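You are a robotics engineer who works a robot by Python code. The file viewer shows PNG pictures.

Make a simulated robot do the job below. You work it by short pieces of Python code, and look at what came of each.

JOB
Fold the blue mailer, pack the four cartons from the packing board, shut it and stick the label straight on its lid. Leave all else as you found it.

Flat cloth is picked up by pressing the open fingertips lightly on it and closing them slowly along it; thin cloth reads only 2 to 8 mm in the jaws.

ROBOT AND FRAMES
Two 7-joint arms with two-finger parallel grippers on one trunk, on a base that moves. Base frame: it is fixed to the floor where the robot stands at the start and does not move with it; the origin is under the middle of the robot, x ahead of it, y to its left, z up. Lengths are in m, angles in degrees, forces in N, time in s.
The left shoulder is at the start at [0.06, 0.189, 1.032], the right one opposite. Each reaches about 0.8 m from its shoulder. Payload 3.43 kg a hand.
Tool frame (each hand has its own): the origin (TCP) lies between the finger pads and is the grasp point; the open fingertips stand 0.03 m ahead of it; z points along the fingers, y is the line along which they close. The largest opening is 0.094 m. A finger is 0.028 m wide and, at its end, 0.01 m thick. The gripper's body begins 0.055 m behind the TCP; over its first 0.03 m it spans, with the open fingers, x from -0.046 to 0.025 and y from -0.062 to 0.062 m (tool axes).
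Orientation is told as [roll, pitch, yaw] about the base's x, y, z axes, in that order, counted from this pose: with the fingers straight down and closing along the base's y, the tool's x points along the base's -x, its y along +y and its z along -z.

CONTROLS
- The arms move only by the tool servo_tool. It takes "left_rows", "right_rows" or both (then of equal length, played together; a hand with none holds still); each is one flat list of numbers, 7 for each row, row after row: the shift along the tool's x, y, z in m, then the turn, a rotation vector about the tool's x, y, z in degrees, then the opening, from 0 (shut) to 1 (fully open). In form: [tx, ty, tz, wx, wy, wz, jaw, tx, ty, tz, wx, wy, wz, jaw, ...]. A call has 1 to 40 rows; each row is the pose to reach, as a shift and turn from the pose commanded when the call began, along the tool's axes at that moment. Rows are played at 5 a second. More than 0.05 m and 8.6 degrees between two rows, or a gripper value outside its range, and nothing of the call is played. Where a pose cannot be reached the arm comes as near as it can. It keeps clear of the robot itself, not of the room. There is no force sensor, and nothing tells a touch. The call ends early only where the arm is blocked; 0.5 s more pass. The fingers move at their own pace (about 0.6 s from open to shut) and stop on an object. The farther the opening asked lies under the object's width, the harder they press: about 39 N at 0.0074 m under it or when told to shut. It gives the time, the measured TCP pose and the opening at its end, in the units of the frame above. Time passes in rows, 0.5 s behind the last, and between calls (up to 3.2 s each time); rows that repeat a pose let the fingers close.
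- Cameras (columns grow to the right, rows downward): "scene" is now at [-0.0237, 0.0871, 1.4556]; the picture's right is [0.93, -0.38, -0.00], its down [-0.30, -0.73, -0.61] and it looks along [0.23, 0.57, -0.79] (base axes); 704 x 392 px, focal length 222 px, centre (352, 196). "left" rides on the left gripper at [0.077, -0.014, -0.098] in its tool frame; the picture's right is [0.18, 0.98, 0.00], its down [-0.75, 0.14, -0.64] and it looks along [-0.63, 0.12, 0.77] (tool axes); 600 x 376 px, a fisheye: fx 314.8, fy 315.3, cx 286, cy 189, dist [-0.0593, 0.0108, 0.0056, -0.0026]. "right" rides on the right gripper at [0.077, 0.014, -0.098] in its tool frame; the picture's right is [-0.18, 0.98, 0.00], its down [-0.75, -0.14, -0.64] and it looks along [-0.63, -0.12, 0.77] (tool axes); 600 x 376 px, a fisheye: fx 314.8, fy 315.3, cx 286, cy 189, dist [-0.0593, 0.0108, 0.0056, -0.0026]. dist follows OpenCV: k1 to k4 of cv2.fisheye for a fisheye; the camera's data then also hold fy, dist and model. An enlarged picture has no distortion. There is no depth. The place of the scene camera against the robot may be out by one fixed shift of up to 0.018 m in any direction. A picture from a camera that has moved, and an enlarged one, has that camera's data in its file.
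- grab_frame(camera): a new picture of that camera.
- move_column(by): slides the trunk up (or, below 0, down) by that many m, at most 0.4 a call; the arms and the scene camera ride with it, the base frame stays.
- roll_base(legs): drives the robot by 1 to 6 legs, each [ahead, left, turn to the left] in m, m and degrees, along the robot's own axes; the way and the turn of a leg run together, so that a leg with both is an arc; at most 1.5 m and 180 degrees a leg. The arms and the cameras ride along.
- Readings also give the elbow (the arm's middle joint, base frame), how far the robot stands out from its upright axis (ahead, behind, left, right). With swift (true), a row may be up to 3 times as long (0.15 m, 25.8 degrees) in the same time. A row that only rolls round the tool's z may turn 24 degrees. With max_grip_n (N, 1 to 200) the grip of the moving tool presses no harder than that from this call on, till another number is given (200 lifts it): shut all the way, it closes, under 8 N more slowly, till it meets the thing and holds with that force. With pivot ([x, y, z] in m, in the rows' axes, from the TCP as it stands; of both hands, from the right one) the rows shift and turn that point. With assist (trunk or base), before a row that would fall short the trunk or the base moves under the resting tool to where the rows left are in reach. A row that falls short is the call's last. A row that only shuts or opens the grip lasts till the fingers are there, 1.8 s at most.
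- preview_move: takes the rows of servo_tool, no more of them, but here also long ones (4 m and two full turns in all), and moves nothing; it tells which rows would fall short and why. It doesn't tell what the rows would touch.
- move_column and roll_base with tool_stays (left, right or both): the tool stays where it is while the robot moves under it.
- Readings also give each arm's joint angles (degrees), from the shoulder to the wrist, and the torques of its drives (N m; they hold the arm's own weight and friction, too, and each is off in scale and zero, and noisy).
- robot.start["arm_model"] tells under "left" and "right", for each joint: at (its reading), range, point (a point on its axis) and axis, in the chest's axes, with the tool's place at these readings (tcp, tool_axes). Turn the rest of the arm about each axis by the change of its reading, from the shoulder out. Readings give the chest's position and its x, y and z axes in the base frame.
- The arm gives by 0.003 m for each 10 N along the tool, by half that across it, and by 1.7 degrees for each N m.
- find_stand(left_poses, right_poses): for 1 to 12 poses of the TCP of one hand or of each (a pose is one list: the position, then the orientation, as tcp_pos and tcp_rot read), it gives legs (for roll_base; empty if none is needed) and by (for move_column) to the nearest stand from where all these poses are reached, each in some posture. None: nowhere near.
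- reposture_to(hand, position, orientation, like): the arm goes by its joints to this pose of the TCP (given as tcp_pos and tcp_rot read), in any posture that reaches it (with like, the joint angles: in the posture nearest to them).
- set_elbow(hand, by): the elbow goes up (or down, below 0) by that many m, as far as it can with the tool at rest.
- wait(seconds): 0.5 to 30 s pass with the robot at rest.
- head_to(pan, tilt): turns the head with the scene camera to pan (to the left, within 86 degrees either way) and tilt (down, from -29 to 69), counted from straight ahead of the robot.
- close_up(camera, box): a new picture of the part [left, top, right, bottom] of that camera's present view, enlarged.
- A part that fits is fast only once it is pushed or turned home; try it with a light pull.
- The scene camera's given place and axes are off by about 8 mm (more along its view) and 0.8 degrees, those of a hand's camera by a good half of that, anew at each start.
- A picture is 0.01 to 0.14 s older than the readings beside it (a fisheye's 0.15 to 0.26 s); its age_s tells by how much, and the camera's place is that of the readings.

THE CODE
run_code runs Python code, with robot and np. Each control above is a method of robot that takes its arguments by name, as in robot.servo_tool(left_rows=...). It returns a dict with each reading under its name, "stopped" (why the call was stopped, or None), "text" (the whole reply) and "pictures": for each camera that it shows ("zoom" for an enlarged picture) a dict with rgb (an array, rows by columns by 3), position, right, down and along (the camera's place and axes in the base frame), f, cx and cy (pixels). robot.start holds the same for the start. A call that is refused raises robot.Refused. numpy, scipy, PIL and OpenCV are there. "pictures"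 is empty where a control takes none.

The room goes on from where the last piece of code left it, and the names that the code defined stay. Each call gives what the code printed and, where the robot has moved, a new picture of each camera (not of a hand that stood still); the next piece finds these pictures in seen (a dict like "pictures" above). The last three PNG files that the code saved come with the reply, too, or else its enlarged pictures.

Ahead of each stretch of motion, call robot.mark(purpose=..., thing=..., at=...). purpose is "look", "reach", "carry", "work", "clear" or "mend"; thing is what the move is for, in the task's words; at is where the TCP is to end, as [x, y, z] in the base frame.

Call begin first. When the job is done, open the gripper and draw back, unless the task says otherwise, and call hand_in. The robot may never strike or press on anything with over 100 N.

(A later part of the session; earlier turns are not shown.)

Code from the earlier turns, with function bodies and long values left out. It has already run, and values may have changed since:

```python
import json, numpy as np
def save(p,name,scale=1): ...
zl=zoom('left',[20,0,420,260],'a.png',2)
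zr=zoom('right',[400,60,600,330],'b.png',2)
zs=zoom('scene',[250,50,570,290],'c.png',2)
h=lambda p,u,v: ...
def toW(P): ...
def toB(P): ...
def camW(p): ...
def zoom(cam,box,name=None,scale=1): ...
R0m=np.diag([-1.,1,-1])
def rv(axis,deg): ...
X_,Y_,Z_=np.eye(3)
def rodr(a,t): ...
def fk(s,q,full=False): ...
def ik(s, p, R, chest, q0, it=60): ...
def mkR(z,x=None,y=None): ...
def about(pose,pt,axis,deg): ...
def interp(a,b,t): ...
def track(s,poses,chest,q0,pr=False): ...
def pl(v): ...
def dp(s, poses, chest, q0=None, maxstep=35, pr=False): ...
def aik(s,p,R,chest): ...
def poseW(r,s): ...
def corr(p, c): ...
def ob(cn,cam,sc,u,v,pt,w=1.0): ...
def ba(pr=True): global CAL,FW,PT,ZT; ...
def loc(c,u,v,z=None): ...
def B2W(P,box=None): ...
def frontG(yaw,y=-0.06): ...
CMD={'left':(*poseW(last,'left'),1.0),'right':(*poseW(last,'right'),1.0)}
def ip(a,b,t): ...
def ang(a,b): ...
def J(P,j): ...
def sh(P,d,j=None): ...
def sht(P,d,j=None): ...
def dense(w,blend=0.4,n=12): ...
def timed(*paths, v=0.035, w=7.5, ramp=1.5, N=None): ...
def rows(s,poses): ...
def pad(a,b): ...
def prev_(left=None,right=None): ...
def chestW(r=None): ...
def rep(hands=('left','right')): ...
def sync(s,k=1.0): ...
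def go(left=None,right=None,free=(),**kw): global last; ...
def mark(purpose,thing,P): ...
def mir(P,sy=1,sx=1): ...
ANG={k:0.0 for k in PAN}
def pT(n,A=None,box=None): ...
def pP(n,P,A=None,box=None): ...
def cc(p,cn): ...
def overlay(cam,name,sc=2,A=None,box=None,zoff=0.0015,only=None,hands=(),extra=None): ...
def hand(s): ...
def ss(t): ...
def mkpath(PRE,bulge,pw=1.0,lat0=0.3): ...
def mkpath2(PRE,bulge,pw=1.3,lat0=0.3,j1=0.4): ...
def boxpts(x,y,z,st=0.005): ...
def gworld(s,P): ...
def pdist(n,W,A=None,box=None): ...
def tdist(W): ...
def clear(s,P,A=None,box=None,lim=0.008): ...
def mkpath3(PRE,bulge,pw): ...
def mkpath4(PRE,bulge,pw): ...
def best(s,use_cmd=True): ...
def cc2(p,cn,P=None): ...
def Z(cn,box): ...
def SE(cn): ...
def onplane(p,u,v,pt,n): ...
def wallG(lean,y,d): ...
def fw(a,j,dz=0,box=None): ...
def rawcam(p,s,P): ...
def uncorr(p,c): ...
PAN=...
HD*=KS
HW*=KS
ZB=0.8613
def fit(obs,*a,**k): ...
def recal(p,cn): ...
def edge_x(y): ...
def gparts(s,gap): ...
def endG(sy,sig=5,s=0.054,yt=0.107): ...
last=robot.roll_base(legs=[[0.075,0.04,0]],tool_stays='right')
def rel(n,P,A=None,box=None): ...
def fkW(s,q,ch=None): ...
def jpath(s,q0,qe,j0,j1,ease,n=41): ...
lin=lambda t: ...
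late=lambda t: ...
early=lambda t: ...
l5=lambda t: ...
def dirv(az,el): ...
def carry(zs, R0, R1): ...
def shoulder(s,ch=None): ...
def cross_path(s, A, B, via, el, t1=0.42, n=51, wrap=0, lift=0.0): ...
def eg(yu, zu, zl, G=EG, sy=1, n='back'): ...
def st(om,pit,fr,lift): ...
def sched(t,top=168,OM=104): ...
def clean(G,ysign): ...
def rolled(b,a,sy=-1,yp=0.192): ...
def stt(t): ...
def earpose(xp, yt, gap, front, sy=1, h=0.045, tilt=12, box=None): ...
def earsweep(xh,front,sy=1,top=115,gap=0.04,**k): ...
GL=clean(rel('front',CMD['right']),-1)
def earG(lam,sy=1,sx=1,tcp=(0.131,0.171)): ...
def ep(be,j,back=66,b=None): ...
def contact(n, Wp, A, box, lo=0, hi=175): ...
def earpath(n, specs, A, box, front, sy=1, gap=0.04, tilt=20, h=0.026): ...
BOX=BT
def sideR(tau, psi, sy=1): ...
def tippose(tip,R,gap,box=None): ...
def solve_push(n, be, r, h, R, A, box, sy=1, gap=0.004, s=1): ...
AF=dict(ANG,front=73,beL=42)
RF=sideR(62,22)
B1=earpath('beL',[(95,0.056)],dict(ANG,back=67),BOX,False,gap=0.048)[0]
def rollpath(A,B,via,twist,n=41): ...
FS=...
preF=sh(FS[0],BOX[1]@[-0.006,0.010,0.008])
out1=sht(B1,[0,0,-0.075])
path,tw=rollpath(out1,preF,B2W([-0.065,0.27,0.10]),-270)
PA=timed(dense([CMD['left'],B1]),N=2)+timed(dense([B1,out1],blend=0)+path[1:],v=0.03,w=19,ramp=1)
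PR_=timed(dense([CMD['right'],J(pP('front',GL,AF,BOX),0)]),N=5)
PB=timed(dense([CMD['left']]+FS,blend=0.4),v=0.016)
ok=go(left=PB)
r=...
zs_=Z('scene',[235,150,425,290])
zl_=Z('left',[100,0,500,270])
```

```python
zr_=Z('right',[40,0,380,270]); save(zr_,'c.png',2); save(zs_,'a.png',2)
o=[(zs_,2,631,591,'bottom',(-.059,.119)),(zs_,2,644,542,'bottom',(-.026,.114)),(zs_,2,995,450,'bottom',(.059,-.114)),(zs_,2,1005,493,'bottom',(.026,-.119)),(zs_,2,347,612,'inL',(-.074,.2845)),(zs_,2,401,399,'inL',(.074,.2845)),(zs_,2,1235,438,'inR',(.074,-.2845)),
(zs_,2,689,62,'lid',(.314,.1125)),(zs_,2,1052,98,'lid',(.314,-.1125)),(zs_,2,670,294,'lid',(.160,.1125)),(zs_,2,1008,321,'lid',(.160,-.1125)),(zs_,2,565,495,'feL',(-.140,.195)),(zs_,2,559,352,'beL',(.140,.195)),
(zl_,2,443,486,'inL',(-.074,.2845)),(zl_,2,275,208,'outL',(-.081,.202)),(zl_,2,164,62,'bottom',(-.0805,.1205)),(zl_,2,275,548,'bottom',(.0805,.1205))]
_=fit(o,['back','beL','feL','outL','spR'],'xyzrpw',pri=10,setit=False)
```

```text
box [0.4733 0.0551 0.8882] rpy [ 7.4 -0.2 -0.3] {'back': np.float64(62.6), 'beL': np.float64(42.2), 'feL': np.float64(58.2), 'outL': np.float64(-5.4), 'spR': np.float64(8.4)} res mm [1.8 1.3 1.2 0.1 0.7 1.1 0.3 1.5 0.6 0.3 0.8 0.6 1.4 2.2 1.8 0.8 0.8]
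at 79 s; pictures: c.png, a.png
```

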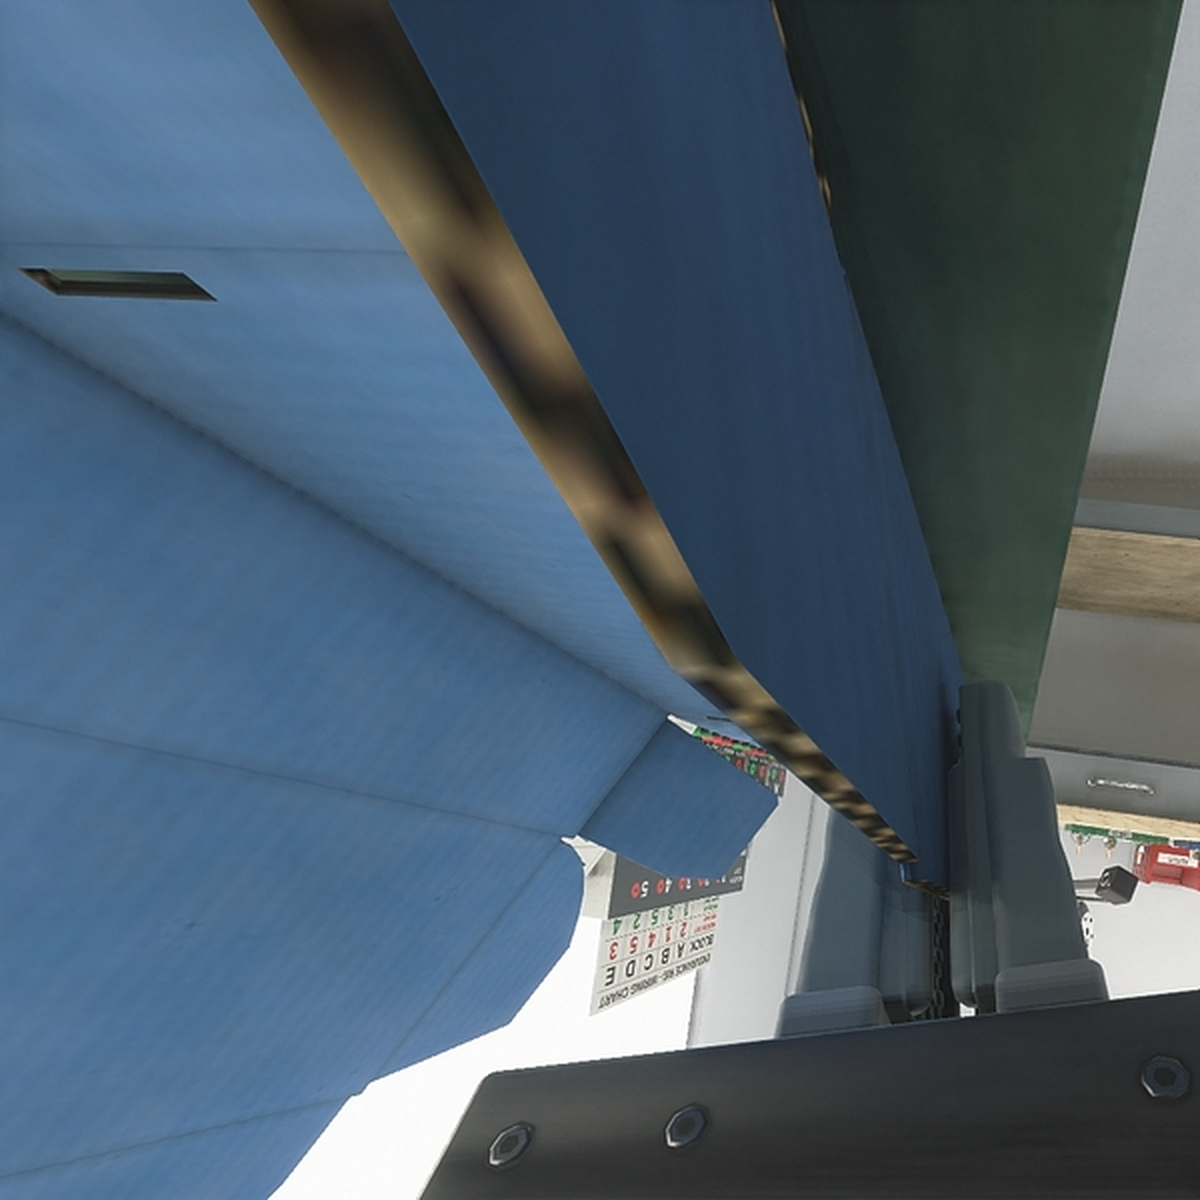

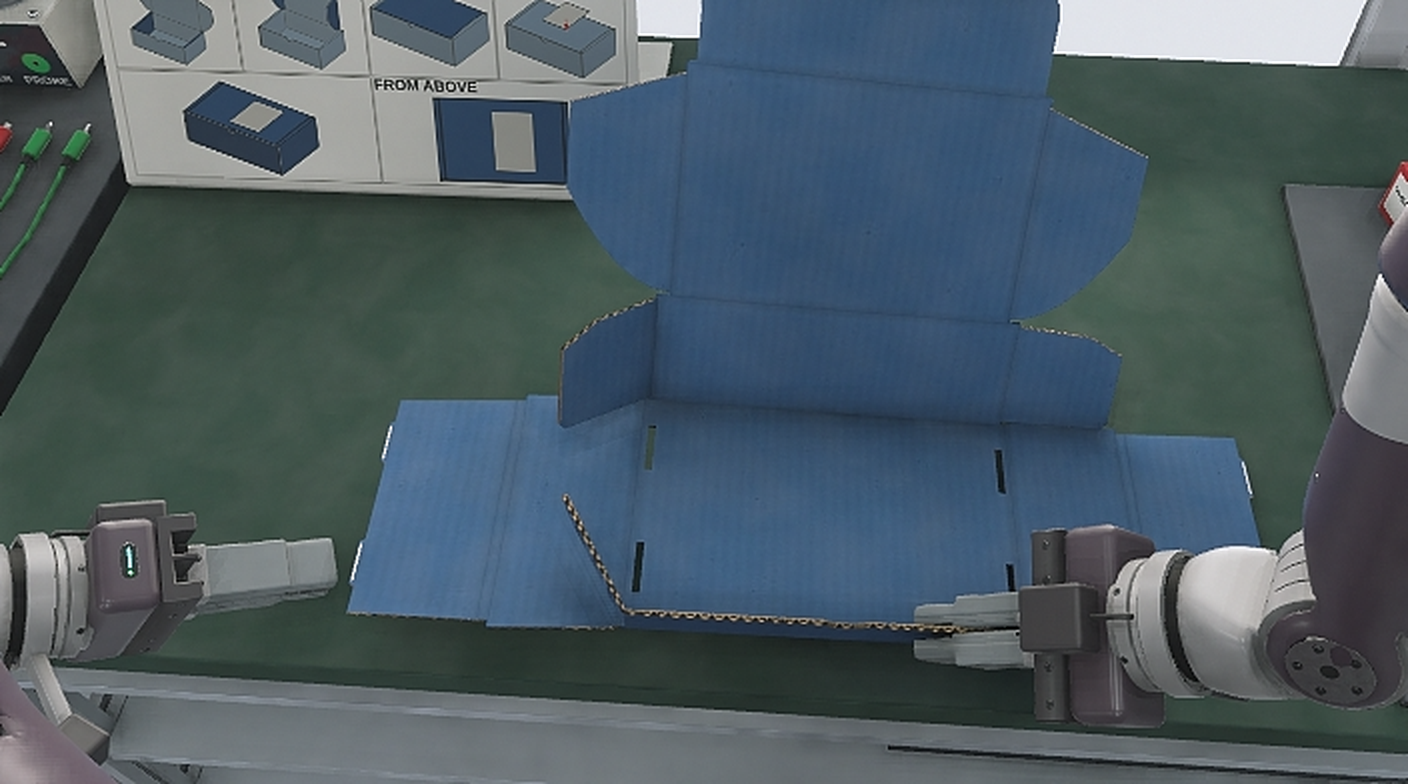

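```python
fit(o,['back','beL','feL','outL','spR'],'xyzrpw',pri=10); ANG['front']=73.0
GL=clean(rel('front',CMD['right']),-1); print(GL[0],GL[1][:,2],rel('front',CMD['right']))
def spose(u,z,tau,gap,x,psi=22,off=0.008,sy=1,box=None):
    # inner finger's tip corner (off behind its pad) at u outside the side crease, height z; x is that of the tips' middle
    R=sideR(tau,psi,sy); n=R[:,1]*sy
    p=np.array([x,sy*(HW+u),z])+n*(gap/2+off)-0.03*R[:,2]-0.0137*R[:,0]; p[0]=x-0.03*R[0,2]
    return J(B2W((p,R),box),gap/0.094)
B0=BOX; BL=(np.array([0.474,0.056,ZB-0.0003]),np.eye(3))
def raise_path(sy,B0,BL,hold,A0,fr1=88,z0=-0.030):
    Lw=[];Rw=[];Bs=[]
    for Th in np.linspace(-11,95,54):
        k=ss((Th-3)/50); b=interp(B0,BL,k); Rr=0.128+0.012*np.clip((8-Th)/19,0,1); tau=62-14*np.clip((Th-20)/75,0,1)
        Lw.append(spose(Rr*np.cos(np.radians(Th))+0.0012*np.sin(np.radians(Th)),Rr*np.sin(np.radians(Th))-0.0012*np.cos(np.radians(Th)),tau,0.006,-0.036+0.008*k,sy=sy,box=b))
        A=dict(A0,front=A0['front']+(fr1-A0['front'])*ss((Th-68)/27)); Rw.append(J(pP(hold[0],hold[1],A,b),0)); Bs.append((b,A,Th))
    return Lw,Rw,Bs
Lw,Rw,Bs=raise_path(1,B0,BL,('front',GL),ANG)
pre=dense([CMD['left'],spose(0.168,-0.030,62,0.006,-0.038),Lw[0]],n=5)
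Lp,Rp_=timed(pre+Lw[1:],[CMD['right']]*len(pre)+[ip(CMD['right'],P,min(1,i/8)) if i<8 else P for i,P in enumerate(Rw[1:])],v=0.02,w=6)
for P in Lp[:4]: print(rel('bottom',P)[0],clear('left',P,lim=0.008))
for P,(b,A,Th) in list(zip(Lw,Bs))[::6]:
    th=min(90,Th-3); print(round(Th),clear('left',P,dict(A,outL=th,spL=3,inL=3,feL=max(58,th),beL=max(42,th)),b,0.008))
r=prev_(left=Lp,right=Rp_); print(len(Lp))
if 'every' in r['text']:
    mark('work','left side wall of the blue mailer',Lp[-1])
    go(left=Lp,right=Rp_); BOX=BL; ANG.update(front=88,outL=89,spL=7,inL=7,feL=90,beL=89,spR=0)
    zs_=Z('scene',[265,150,425,285]); overlay(zs_,'a.png',hands=[hand('left'),hand('right')])
    zr_=Z('right',[120,120,300,270]); overlay(zr_,'c.png',only=['back','bottom','beL','outL','inL','spL'])
```

```text
box [0.4733 0.0551 0.8882] rpy [ 7.4 -0.2 -0.3] {'back': np.float64(62.6), 'beL': np.float64(42.2), 'feL': np.float64(58.2), 'outL': np.float64(-5.4), 'spR': np.float64(8.4)} res mm [1.8 1.3 1.2 0.1 0.7 1.1 0.3 1.5 0.6 0.3 0.8 0.6 1.4 2.2 1.8 0.8 0.8]
[-0.1441 -0.0736  0.    ] [0.7481 0.6636 0.    ] (array([-0.1441, -0.0736,  0.0014]), array([[ 0.6636, -0.0042,  0.7481],
       [-0.7481, -0.0024,  0.6636],
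       [-0.001 , -1.    , -0.0047]]))
[-0.0498  0.3258 -0.0221] 
[-0.0481  0.3074 -0.023 ] f-/inL:2.6
[-0.0472  0.2938 -0.0167] f+/inL:6.3 f-/inL:-1.4
[-0.0472  0.2908  0.0018] f+/inL:-1.5 f-/inL:0.3
-11 f+/inL:-1.3 f-/inL:-1.5
1 f+/inL:-0.6 f-/inL:-1.5
13 f+/inL:4.4 f-/inL:-1.4
25 f-/inL:-1.5
37 f-/inL:-1.5
49 f-/inL:-1.5
61 f-/inL:-1.4
73 f-/inL:-1.4
85 f+/inL:7.1 f-/inL:-1.3
preview: every row is in reach
14
t 82.6 rows 14 chest [0.0738 0.042  1.1881 0.    ]
left at [0.4353 0.2006 1.0031] err mm [ 0.6 -0.1  0.6] deg [-0.1 -0.  -0.1] gap 0.0055 q [26.6, 25.7, 26.6, 127.9, -87.9, -51.8, 71.0] tq [-0.31, -8.73, -5.89, -0.82, -0.05, -1.03, -0.06]
right at [ 0.3921 -0.0189  0.9289] err mm [-0.8 -1.3  2.6] deg [ 0.5 -0.2  0.3] gap 0.0068 q [1.9, 34.9, 30.5, 121.3, -82.4, -42.5, -13.2] tq [0.25, -7.81, -2.98, 0.28, -0.18, -0.51, -0.09]
at 83 s; pictures: scene, right, left, a.png, c.png
```

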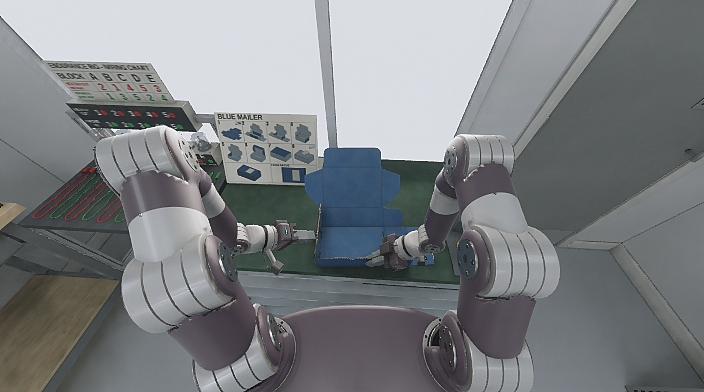

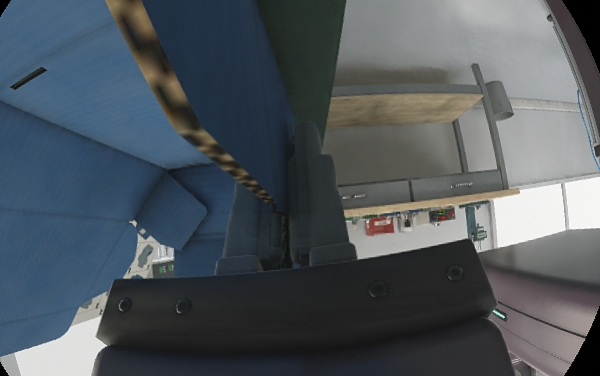

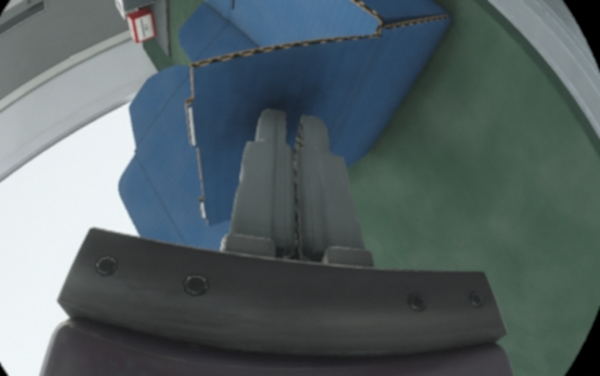

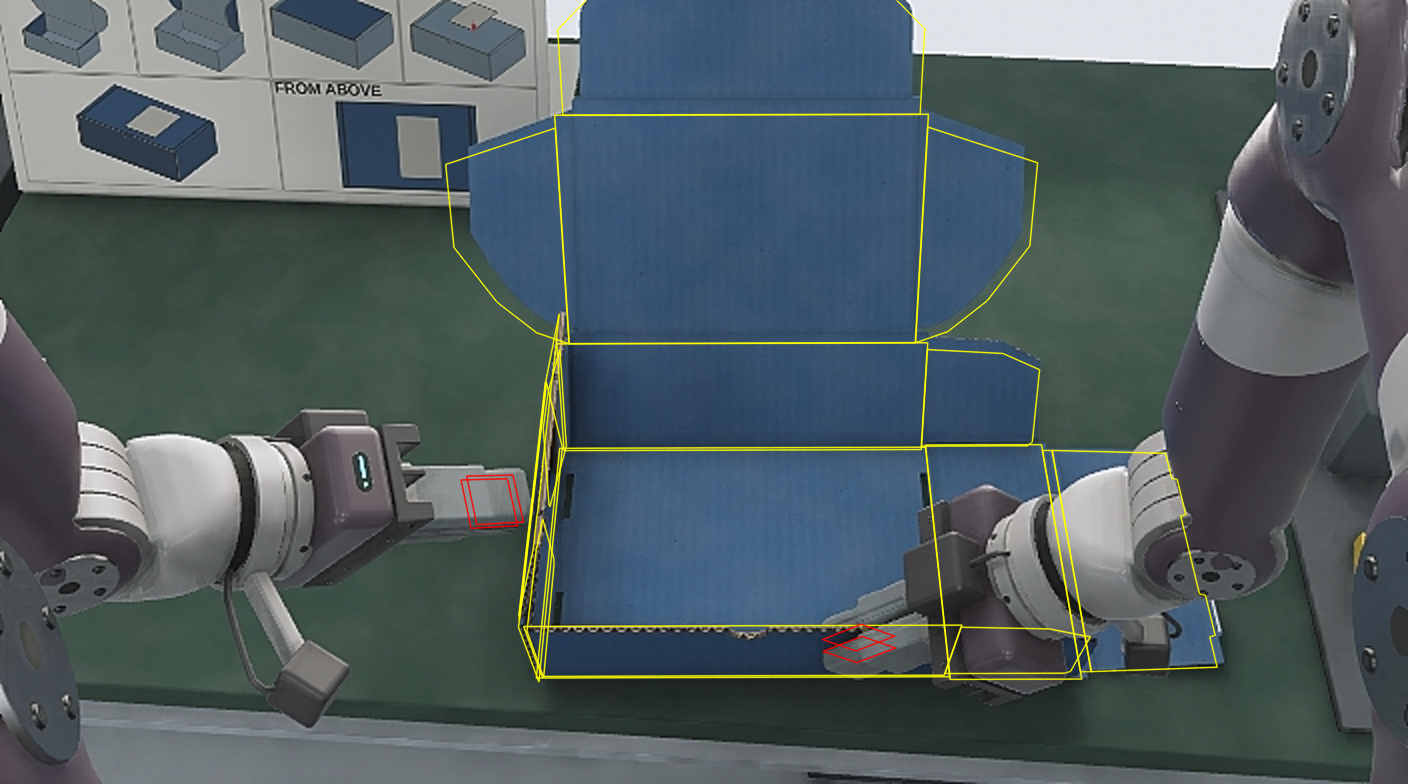

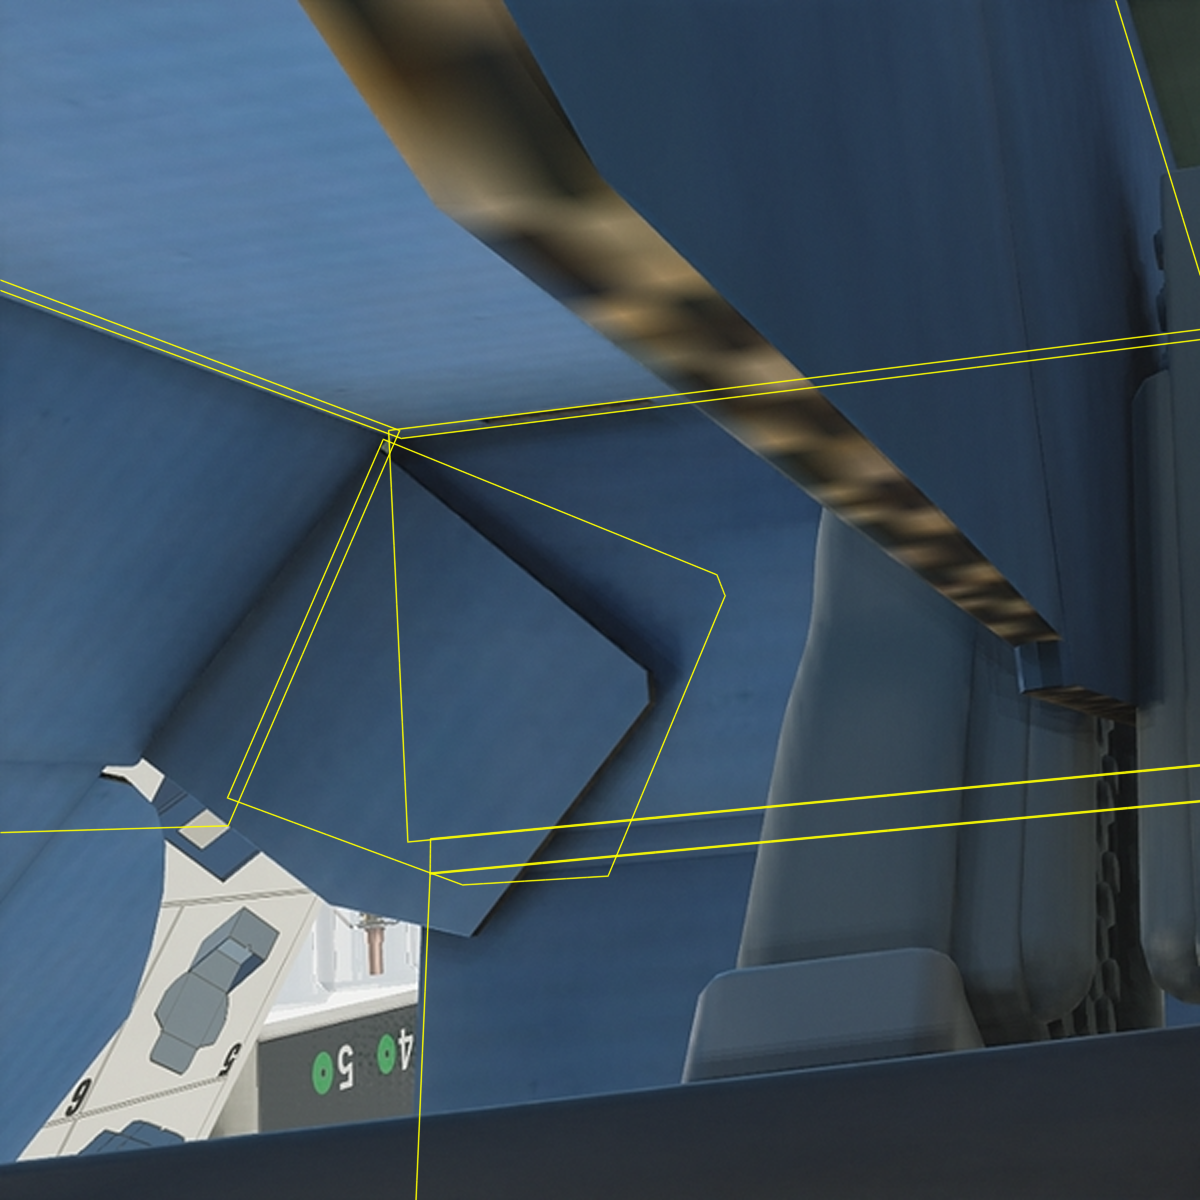

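```python
zl_=Z('left',[150,0,500,250]); save(zl_,'b.png',2)
zs2=Z('scene',[295,195,355,272]); save(zs2,'a.png',2)
o=[(zs_,2,573,98,'lid',(.314,.1125)),(zs_,2,917,97,'lid',(.314,-.1125)),(zs_,2,469,149,'dustL',(.283,.181)),(zs_,2,1023,149,'dustR',(.283,-.181)),(zs_,2,921,475,'bottom',(.059,-.114)),(zs_,2,574,474,'bottom',(.059,.114)),(zs_,2,1224,664,'inR',(-.074,-.2845)),(zs_,2,1043,445,'outR',(.081,-.202)),
(zs_,2,767,627,'front',(-.158,-.011)),(zs_,2,728,627,'front',(-.158,.011)),
(zr_,2,470,937,'beL',(.140,.195)),(zr_,2,651,702,'beL',(.085,.195)),(zr_,2,100,768,'lid',(.160,.1125)),(zr_,2,482,421,'bottom',(.059,.114)),(zr_,2,1020,692,'front',(-.158,-.1205))]
ANG['back']=48
_=fit(o,['back','beL','front'],'xyzrpw',pri=20,setit=False)
```

```text
box [0.4729 0.0531 0.8627] rpy [0.3 0.8 0.3] {'back': np.float64(46.7), 'beL': np.float64(90.3), 'front': np.float64(86.8)} res mm [0.6 1.1 1.4 2.3 2.3 0.9 1.6 1.  1.2 0.6 0.7 1.2 0.2 0.7 0.7]
at 83 s; pictures: b.png, a.png
```

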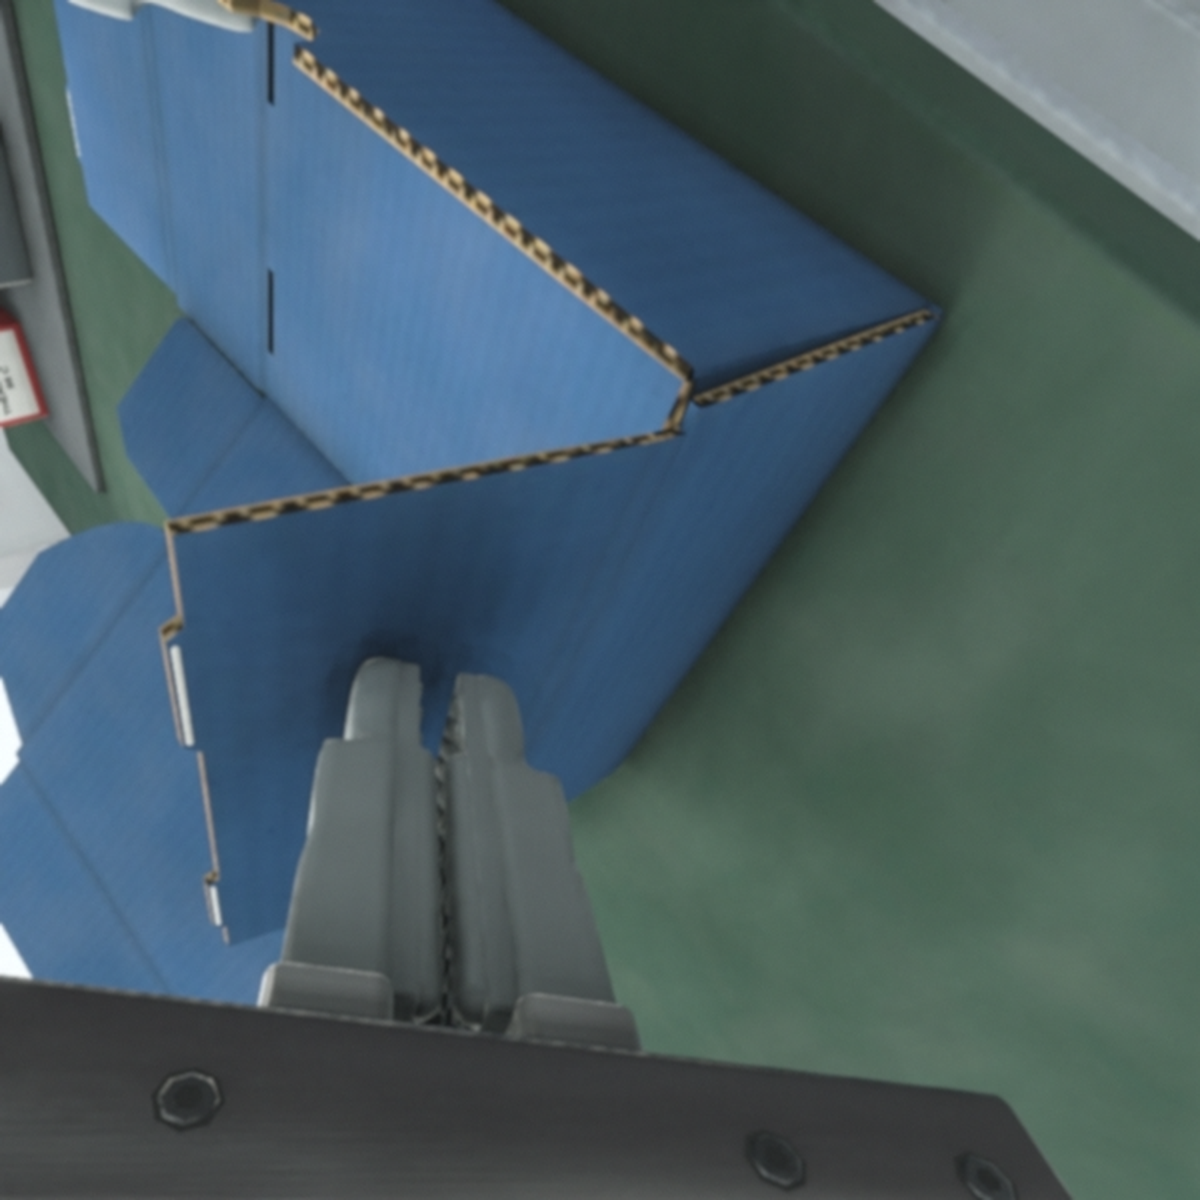

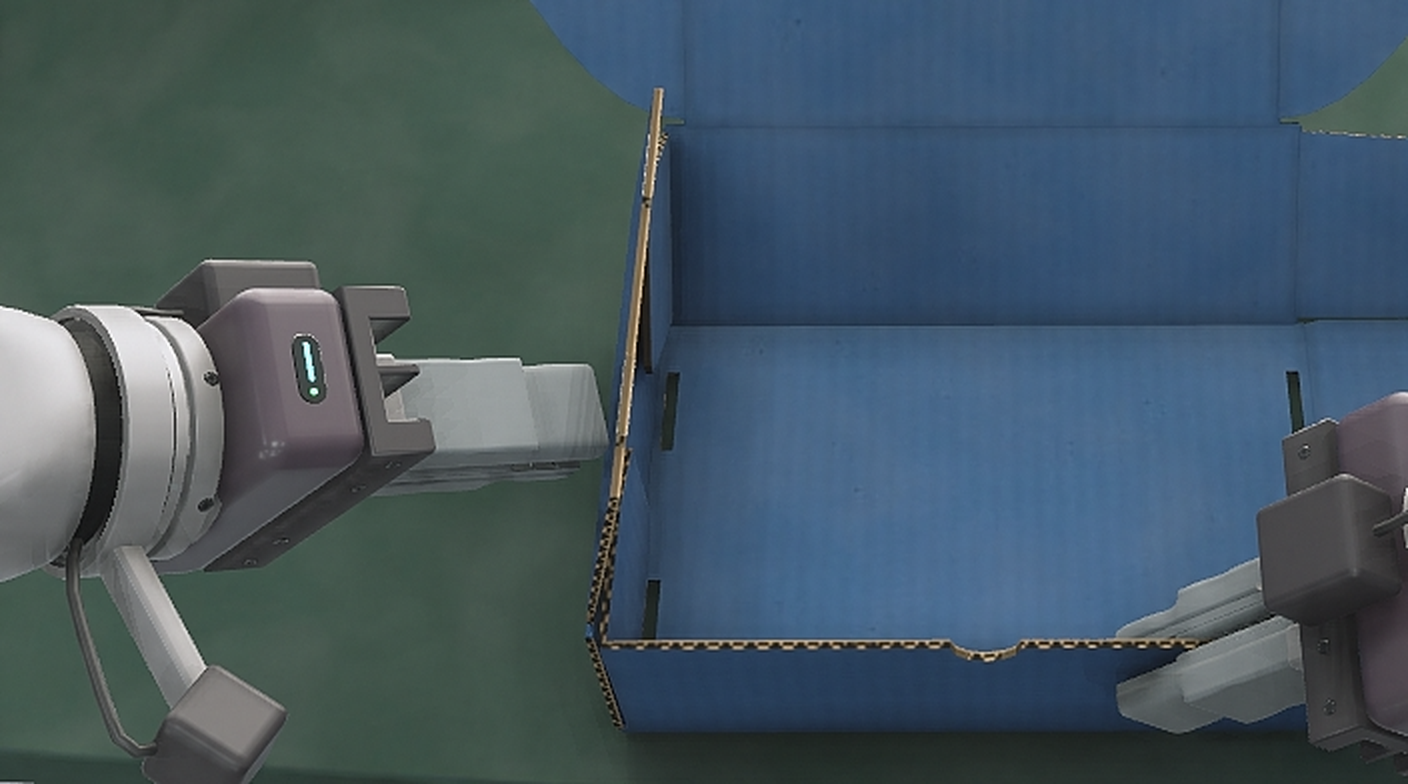

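```python
import inspect
print(BOX, ANG)
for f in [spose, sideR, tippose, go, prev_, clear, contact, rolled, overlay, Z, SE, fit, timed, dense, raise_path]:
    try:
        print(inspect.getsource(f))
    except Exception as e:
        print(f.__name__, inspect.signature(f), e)
```

```text
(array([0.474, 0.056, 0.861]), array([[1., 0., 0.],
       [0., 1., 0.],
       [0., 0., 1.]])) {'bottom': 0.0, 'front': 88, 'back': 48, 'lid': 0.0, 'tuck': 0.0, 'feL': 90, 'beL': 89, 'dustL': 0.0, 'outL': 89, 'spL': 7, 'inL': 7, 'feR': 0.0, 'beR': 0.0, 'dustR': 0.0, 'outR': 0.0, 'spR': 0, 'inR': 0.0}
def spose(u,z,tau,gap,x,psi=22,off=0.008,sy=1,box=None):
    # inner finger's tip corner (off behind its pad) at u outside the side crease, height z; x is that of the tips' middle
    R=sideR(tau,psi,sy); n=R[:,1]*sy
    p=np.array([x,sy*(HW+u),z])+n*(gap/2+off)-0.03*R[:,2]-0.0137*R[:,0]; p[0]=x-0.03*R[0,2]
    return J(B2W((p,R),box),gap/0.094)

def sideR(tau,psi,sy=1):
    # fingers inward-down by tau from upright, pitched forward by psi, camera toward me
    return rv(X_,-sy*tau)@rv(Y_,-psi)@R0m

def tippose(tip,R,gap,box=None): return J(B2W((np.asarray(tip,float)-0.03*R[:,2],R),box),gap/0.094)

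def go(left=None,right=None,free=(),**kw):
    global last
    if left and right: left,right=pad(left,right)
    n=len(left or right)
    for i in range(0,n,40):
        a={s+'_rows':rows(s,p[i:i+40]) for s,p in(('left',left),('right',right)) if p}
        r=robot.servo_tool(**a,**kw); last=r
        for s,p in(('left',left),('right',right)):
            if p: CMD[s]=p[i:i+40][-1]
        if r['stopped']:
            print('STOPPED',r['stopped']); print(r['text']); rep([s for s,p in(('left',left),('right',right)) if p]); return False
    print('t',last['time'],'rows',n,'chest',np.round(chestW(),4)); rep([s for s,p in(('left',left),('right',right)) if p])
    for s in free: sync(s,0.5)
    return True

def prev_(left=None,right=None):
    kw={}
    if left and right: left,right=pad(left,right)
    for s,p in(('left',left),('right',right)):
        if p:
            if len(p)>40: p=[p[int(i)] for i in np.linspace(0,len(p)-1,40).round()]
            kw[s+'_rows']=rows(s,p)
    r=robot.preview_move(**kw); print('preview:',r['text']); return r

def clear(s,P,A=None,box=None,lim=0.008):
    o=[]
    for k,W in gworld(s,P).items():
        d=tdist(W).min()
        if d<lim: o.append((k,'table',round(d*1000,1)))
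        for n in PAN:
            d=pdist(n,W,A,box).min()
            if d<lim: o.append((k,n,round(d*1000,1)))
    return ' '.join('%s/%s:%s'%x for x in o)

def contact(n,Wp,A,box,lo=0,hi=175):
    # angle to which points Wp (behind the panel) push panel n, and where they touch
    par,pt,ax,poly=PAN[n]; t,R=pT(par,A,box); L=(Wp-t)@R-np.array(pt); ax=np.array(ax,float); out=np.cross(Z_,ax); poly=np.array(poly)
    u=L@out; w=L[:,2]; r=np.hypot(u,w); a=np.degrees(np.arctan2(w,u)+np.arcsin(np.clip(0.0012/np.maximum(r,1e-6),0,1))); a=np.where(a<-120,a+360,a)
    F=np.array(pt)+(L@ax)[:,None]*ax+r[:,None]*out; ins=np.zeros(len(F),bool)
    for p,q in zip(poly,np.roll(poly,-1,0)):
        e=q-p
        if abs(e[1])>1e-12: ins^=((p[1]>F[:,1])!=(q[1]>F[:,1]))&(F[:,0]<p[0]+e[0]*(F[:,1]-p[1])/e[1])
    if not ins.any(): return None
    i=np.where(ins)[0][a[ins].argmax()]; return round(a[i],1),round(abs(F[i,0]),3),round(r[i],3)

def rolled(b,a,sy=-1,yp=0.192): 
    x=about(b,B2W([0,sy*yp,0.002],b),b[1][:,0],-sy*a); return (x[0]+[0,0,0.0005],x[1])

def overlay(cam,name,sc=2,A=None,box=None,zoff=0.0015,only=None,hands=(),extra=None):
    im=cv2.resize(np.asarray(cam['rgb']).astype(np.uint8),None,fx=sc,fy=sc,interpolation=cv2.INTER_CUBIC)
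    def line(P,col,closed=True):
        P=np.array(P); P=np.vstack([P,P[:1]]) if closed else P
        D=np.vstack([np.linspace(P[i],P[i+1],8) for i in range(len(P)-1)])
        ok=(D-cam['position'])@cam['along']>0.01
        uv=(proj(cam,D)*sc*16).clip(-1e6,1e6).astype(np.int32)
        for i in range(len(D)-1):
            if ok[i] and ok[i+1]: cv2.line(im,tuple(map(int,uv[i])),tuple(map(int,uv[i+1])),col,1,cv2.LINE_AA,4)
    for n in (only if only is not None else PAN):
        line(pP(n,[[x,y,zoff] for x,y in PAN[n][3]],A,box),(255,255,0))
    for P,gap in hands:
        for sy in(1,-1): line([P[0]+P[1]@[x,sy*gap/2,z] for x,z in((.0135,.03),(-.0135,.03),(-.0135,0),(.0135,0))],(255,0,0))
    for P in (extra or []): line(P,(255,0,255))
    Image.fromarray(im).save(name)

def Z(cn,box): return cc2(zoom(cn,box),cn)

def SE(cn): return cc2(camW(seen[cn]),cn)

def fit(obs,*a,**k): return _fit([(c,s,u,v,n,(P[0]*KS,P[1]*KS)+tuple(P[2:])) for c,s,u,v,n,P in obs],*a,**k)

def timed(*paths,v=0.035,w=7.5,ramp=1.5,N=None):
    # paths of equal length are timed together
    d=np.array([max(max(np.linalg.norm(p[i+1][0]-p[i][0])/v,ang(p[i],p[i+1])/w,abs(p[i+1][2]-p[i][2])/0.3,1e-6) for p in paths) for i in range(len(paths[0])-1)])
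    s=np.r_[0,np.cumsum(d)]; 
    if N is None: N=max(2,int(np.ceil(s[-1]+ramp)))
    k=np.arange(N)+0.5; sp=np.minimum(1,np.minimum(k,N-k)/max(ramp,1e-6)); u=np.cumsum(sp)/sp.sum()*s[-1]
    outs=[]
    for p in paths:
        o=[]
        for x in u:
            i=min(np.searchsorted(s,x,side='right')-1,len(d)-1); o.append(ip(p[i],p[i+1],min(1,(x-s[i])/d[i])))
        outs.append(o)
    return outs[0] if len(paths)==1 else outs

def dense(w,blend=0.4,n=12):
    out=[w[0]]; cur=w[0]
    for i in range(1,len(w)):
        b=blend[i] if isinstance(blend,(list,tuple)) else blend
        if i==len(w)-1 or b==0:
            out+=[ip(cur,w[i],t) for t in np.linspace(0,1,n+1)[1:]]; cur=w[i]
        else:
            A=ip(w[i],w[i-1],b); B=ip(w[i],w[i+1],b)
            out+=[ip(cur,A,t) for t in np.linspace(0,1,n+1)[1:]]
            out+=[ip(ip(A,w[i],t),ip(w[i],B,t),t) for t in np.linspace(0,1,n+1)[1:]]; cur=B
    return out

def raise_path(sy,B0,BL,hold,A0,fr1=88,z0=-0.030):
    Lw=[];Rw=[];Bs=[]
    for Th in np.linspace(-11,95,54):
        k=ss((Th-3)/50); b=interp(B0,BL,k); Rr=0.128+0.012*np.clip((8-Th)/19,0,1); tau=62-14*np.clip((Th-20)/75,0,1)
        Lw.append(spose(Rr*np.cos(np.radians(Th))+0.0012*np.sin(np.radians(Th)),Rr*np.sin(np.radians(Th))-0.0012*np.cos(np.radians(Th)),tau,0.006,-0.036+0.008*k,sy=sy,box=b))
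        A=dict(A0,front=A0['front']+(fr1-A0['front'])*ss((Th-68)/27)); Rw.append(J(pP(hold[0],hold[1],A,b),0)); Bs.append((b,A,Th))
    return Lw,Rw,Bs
at 83 s; pictures: none, as the robot has not moved
```

```python
for k in PAN: print(k, PAN[k][0], np.round(PAN[k][1],4), PAN[k][2], np.round(PAN[k][3],4).tolist())
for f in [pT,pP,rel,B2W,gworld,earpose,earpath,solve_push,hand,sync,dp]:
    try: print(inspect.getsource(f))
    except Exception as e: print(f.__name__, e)
zs=Z('scene',[330,90,620,330]); save(zs,'a.png',2)
zl=Z('left',[0,0,600,376]); save(zl,'b.png',2)
zr=Z('right',[0,0,600,376]); save(zr,'c.png',2)
```

```text
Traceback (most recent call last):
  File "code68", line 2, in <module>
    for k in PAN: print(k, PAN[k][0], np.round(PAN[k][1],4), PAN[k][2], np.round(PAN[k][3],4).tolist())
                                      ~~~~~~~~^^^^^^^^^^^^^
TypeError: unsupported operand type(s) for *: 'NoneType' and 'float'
at 83 s; pictures: none, as the robot has not moved
```

```python
for k in PAN: print(k, PAN[k][0], None if PAN[k][1] is None else np.round(PAN[k][1],4), PAN[k][2], np.round(PAN[k][3],4).tolist())
zs=Z('scene',[330,90,620,330]); save(zs,'a.png',2)
zl=Z('left',[0,0,600,376]); save(zl,'b.png',2)
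zr=Z('right',[0,0,600,376]); save(zr,'c.png',2)
```

```text
bottom None None None [[-0.0788, -0.1228], [0.0788, -0.1228], [0.0788, 0.1228], [-0.0788, 0.1228]]
front bottom [-0.0788  0.      0.    ] [0. 1. 0.] [[-0.0788, -0.1198], [-0.1571, -0.1198], [-0.1571, 0.1198], [-0.0788, 0.1198]]
back bottom [0.0788 0.     0.    ] [-0. -1. -0.] [[0.0788, -0.1198], [0.159, -0.1198], [0.159, 0.1198], [0.0788, 0.1198]]
lid back [0.159 0.    0.   ] [-0. -1. -0.] [[0.159, -0.1118], [0.3121, -0.1118], [0.3121, 0.1118], [0.159, 0.1118]]
tuck lid [0.3121 0.     0.    ] [-0. -1. -0.] [[0.3121, -0.1069], [0.3638, -0.1069], [0.3837, -0.0865], [0.3837, 0.0865], [0.3638, 0.1069], [0.3121, 0.1069]]
feL front [0.     0.1198 0.    ] [1. 0. 0.] [[-0.0815, 0.1198], [-0.0815, 0.1908], [-0.0845, 0.1938], [-0.1392, 0.1938], [-0.1511, 0.169], [-0.1541, 0.1198]]
beL back [0.     0.1198 0.    ] [1. 0. 0.] [[0.0815, 0.1198], [0.0815, 0.1908], [0.0845, 0.1938], [0.1392, 0.1938], [0.1511, 0.169], [0.1541, 0.1198]]
dustL lid [0.     0.1118 0.    ] [1. 0. 0.] [[0.159, 0.1118], [0.167, 0.1322], [0.1889, 0.1561], [0.2266, 0.1799], [0.2813, 0.1799], [0.3042, 0.1118]]
outL bottom [0.     0.1228 0.    ] [1. 0. 0.] [[-0.0805, 0.1228], [-0.0805, 0.2008], [0.0805, 0.2008], [0.0805, 0.1228]]
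spL outL [0.     0.2008 0.    ] [1. 0. 0.] [[-0.076, 0.2008], [-0.076, 0.2072], [0.076, 0.2072], [0.076, 0.2008]]
inL spL [0.     0.2072 0.    ] [1. 0. 0.] [[-0.076, 0.2072], [-0.0736, 0.2828], [-0.0547, 0.2828], [-0.0537, 0.2863], [-0.0278, 0.2863], [-0.0268, 0.2828], [0.0268, 0.2828], [0.0278, 0.2863], [0.0537, 0.2863], [0.0547, 0.2828], [0.0736, 0.2828], [0.076, 0.2072]]
feR front [ 0.     -0.1198  0.    ] [-1. -0. -0.] [[-0.0815, -0.1198], [-0.0815, -0.1908], [-0.0845, -0.1938], [-0.1392, -0.1938], [-0.1511, -0.169], [-0.1541, -0.1198]]
beR back [ 0.     -0.1198  0.    ] [-1. -0. -0.] [[0.0815, -0.1198], [0.0815, -0.1908], [0.0845, -0.1938], [0.1392, -0.1938], [0.1511, -0.169], [0.1541, -0.1198]]
dustR lid [ 0.     -0.1118  0.    ] [-1. -0. -0.] [[0.159, -0.1118], [0.167, -0.1322], [0.1889, -0.1561], [0.2266, -0.1799], [0.2813, -0.1799], [0.3042, -0.1118]]
outR bottom [ 0.     -0.1228  0.    ] [-1. -0. -0.] [[-0.0805, -0.1228], [-0.0805, -0.2008], [0.0805, -0.2008], [0.0805, -0.1228]]
spR outR [ 0.     -0.2008  0.    ] [-1. -0. -0.] [[-0.076, -0.2008], [-0.076, -0.2072], [0.076, -0.2072], [0.076, -0.2008]]
inR spR [ 0.     -0.2072  0.    ] [-1. -0. -0.] [[-0.076, -0.2072], [-0.0736, -0.2828], [-0.0547, -0.2828], [-0.0537, -0.2863], [-0.0278, -0.2863], [-0.0268, -0.2828], [0.0268, -0.2828], [0.0278, -0.2863], [0.0537, -0.2863], [0.0547, -0.2828], [0.0736, -0.2828], [0.076, -0.2072]]
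at 83 s; pictures: a.png, b.png, c.png
```

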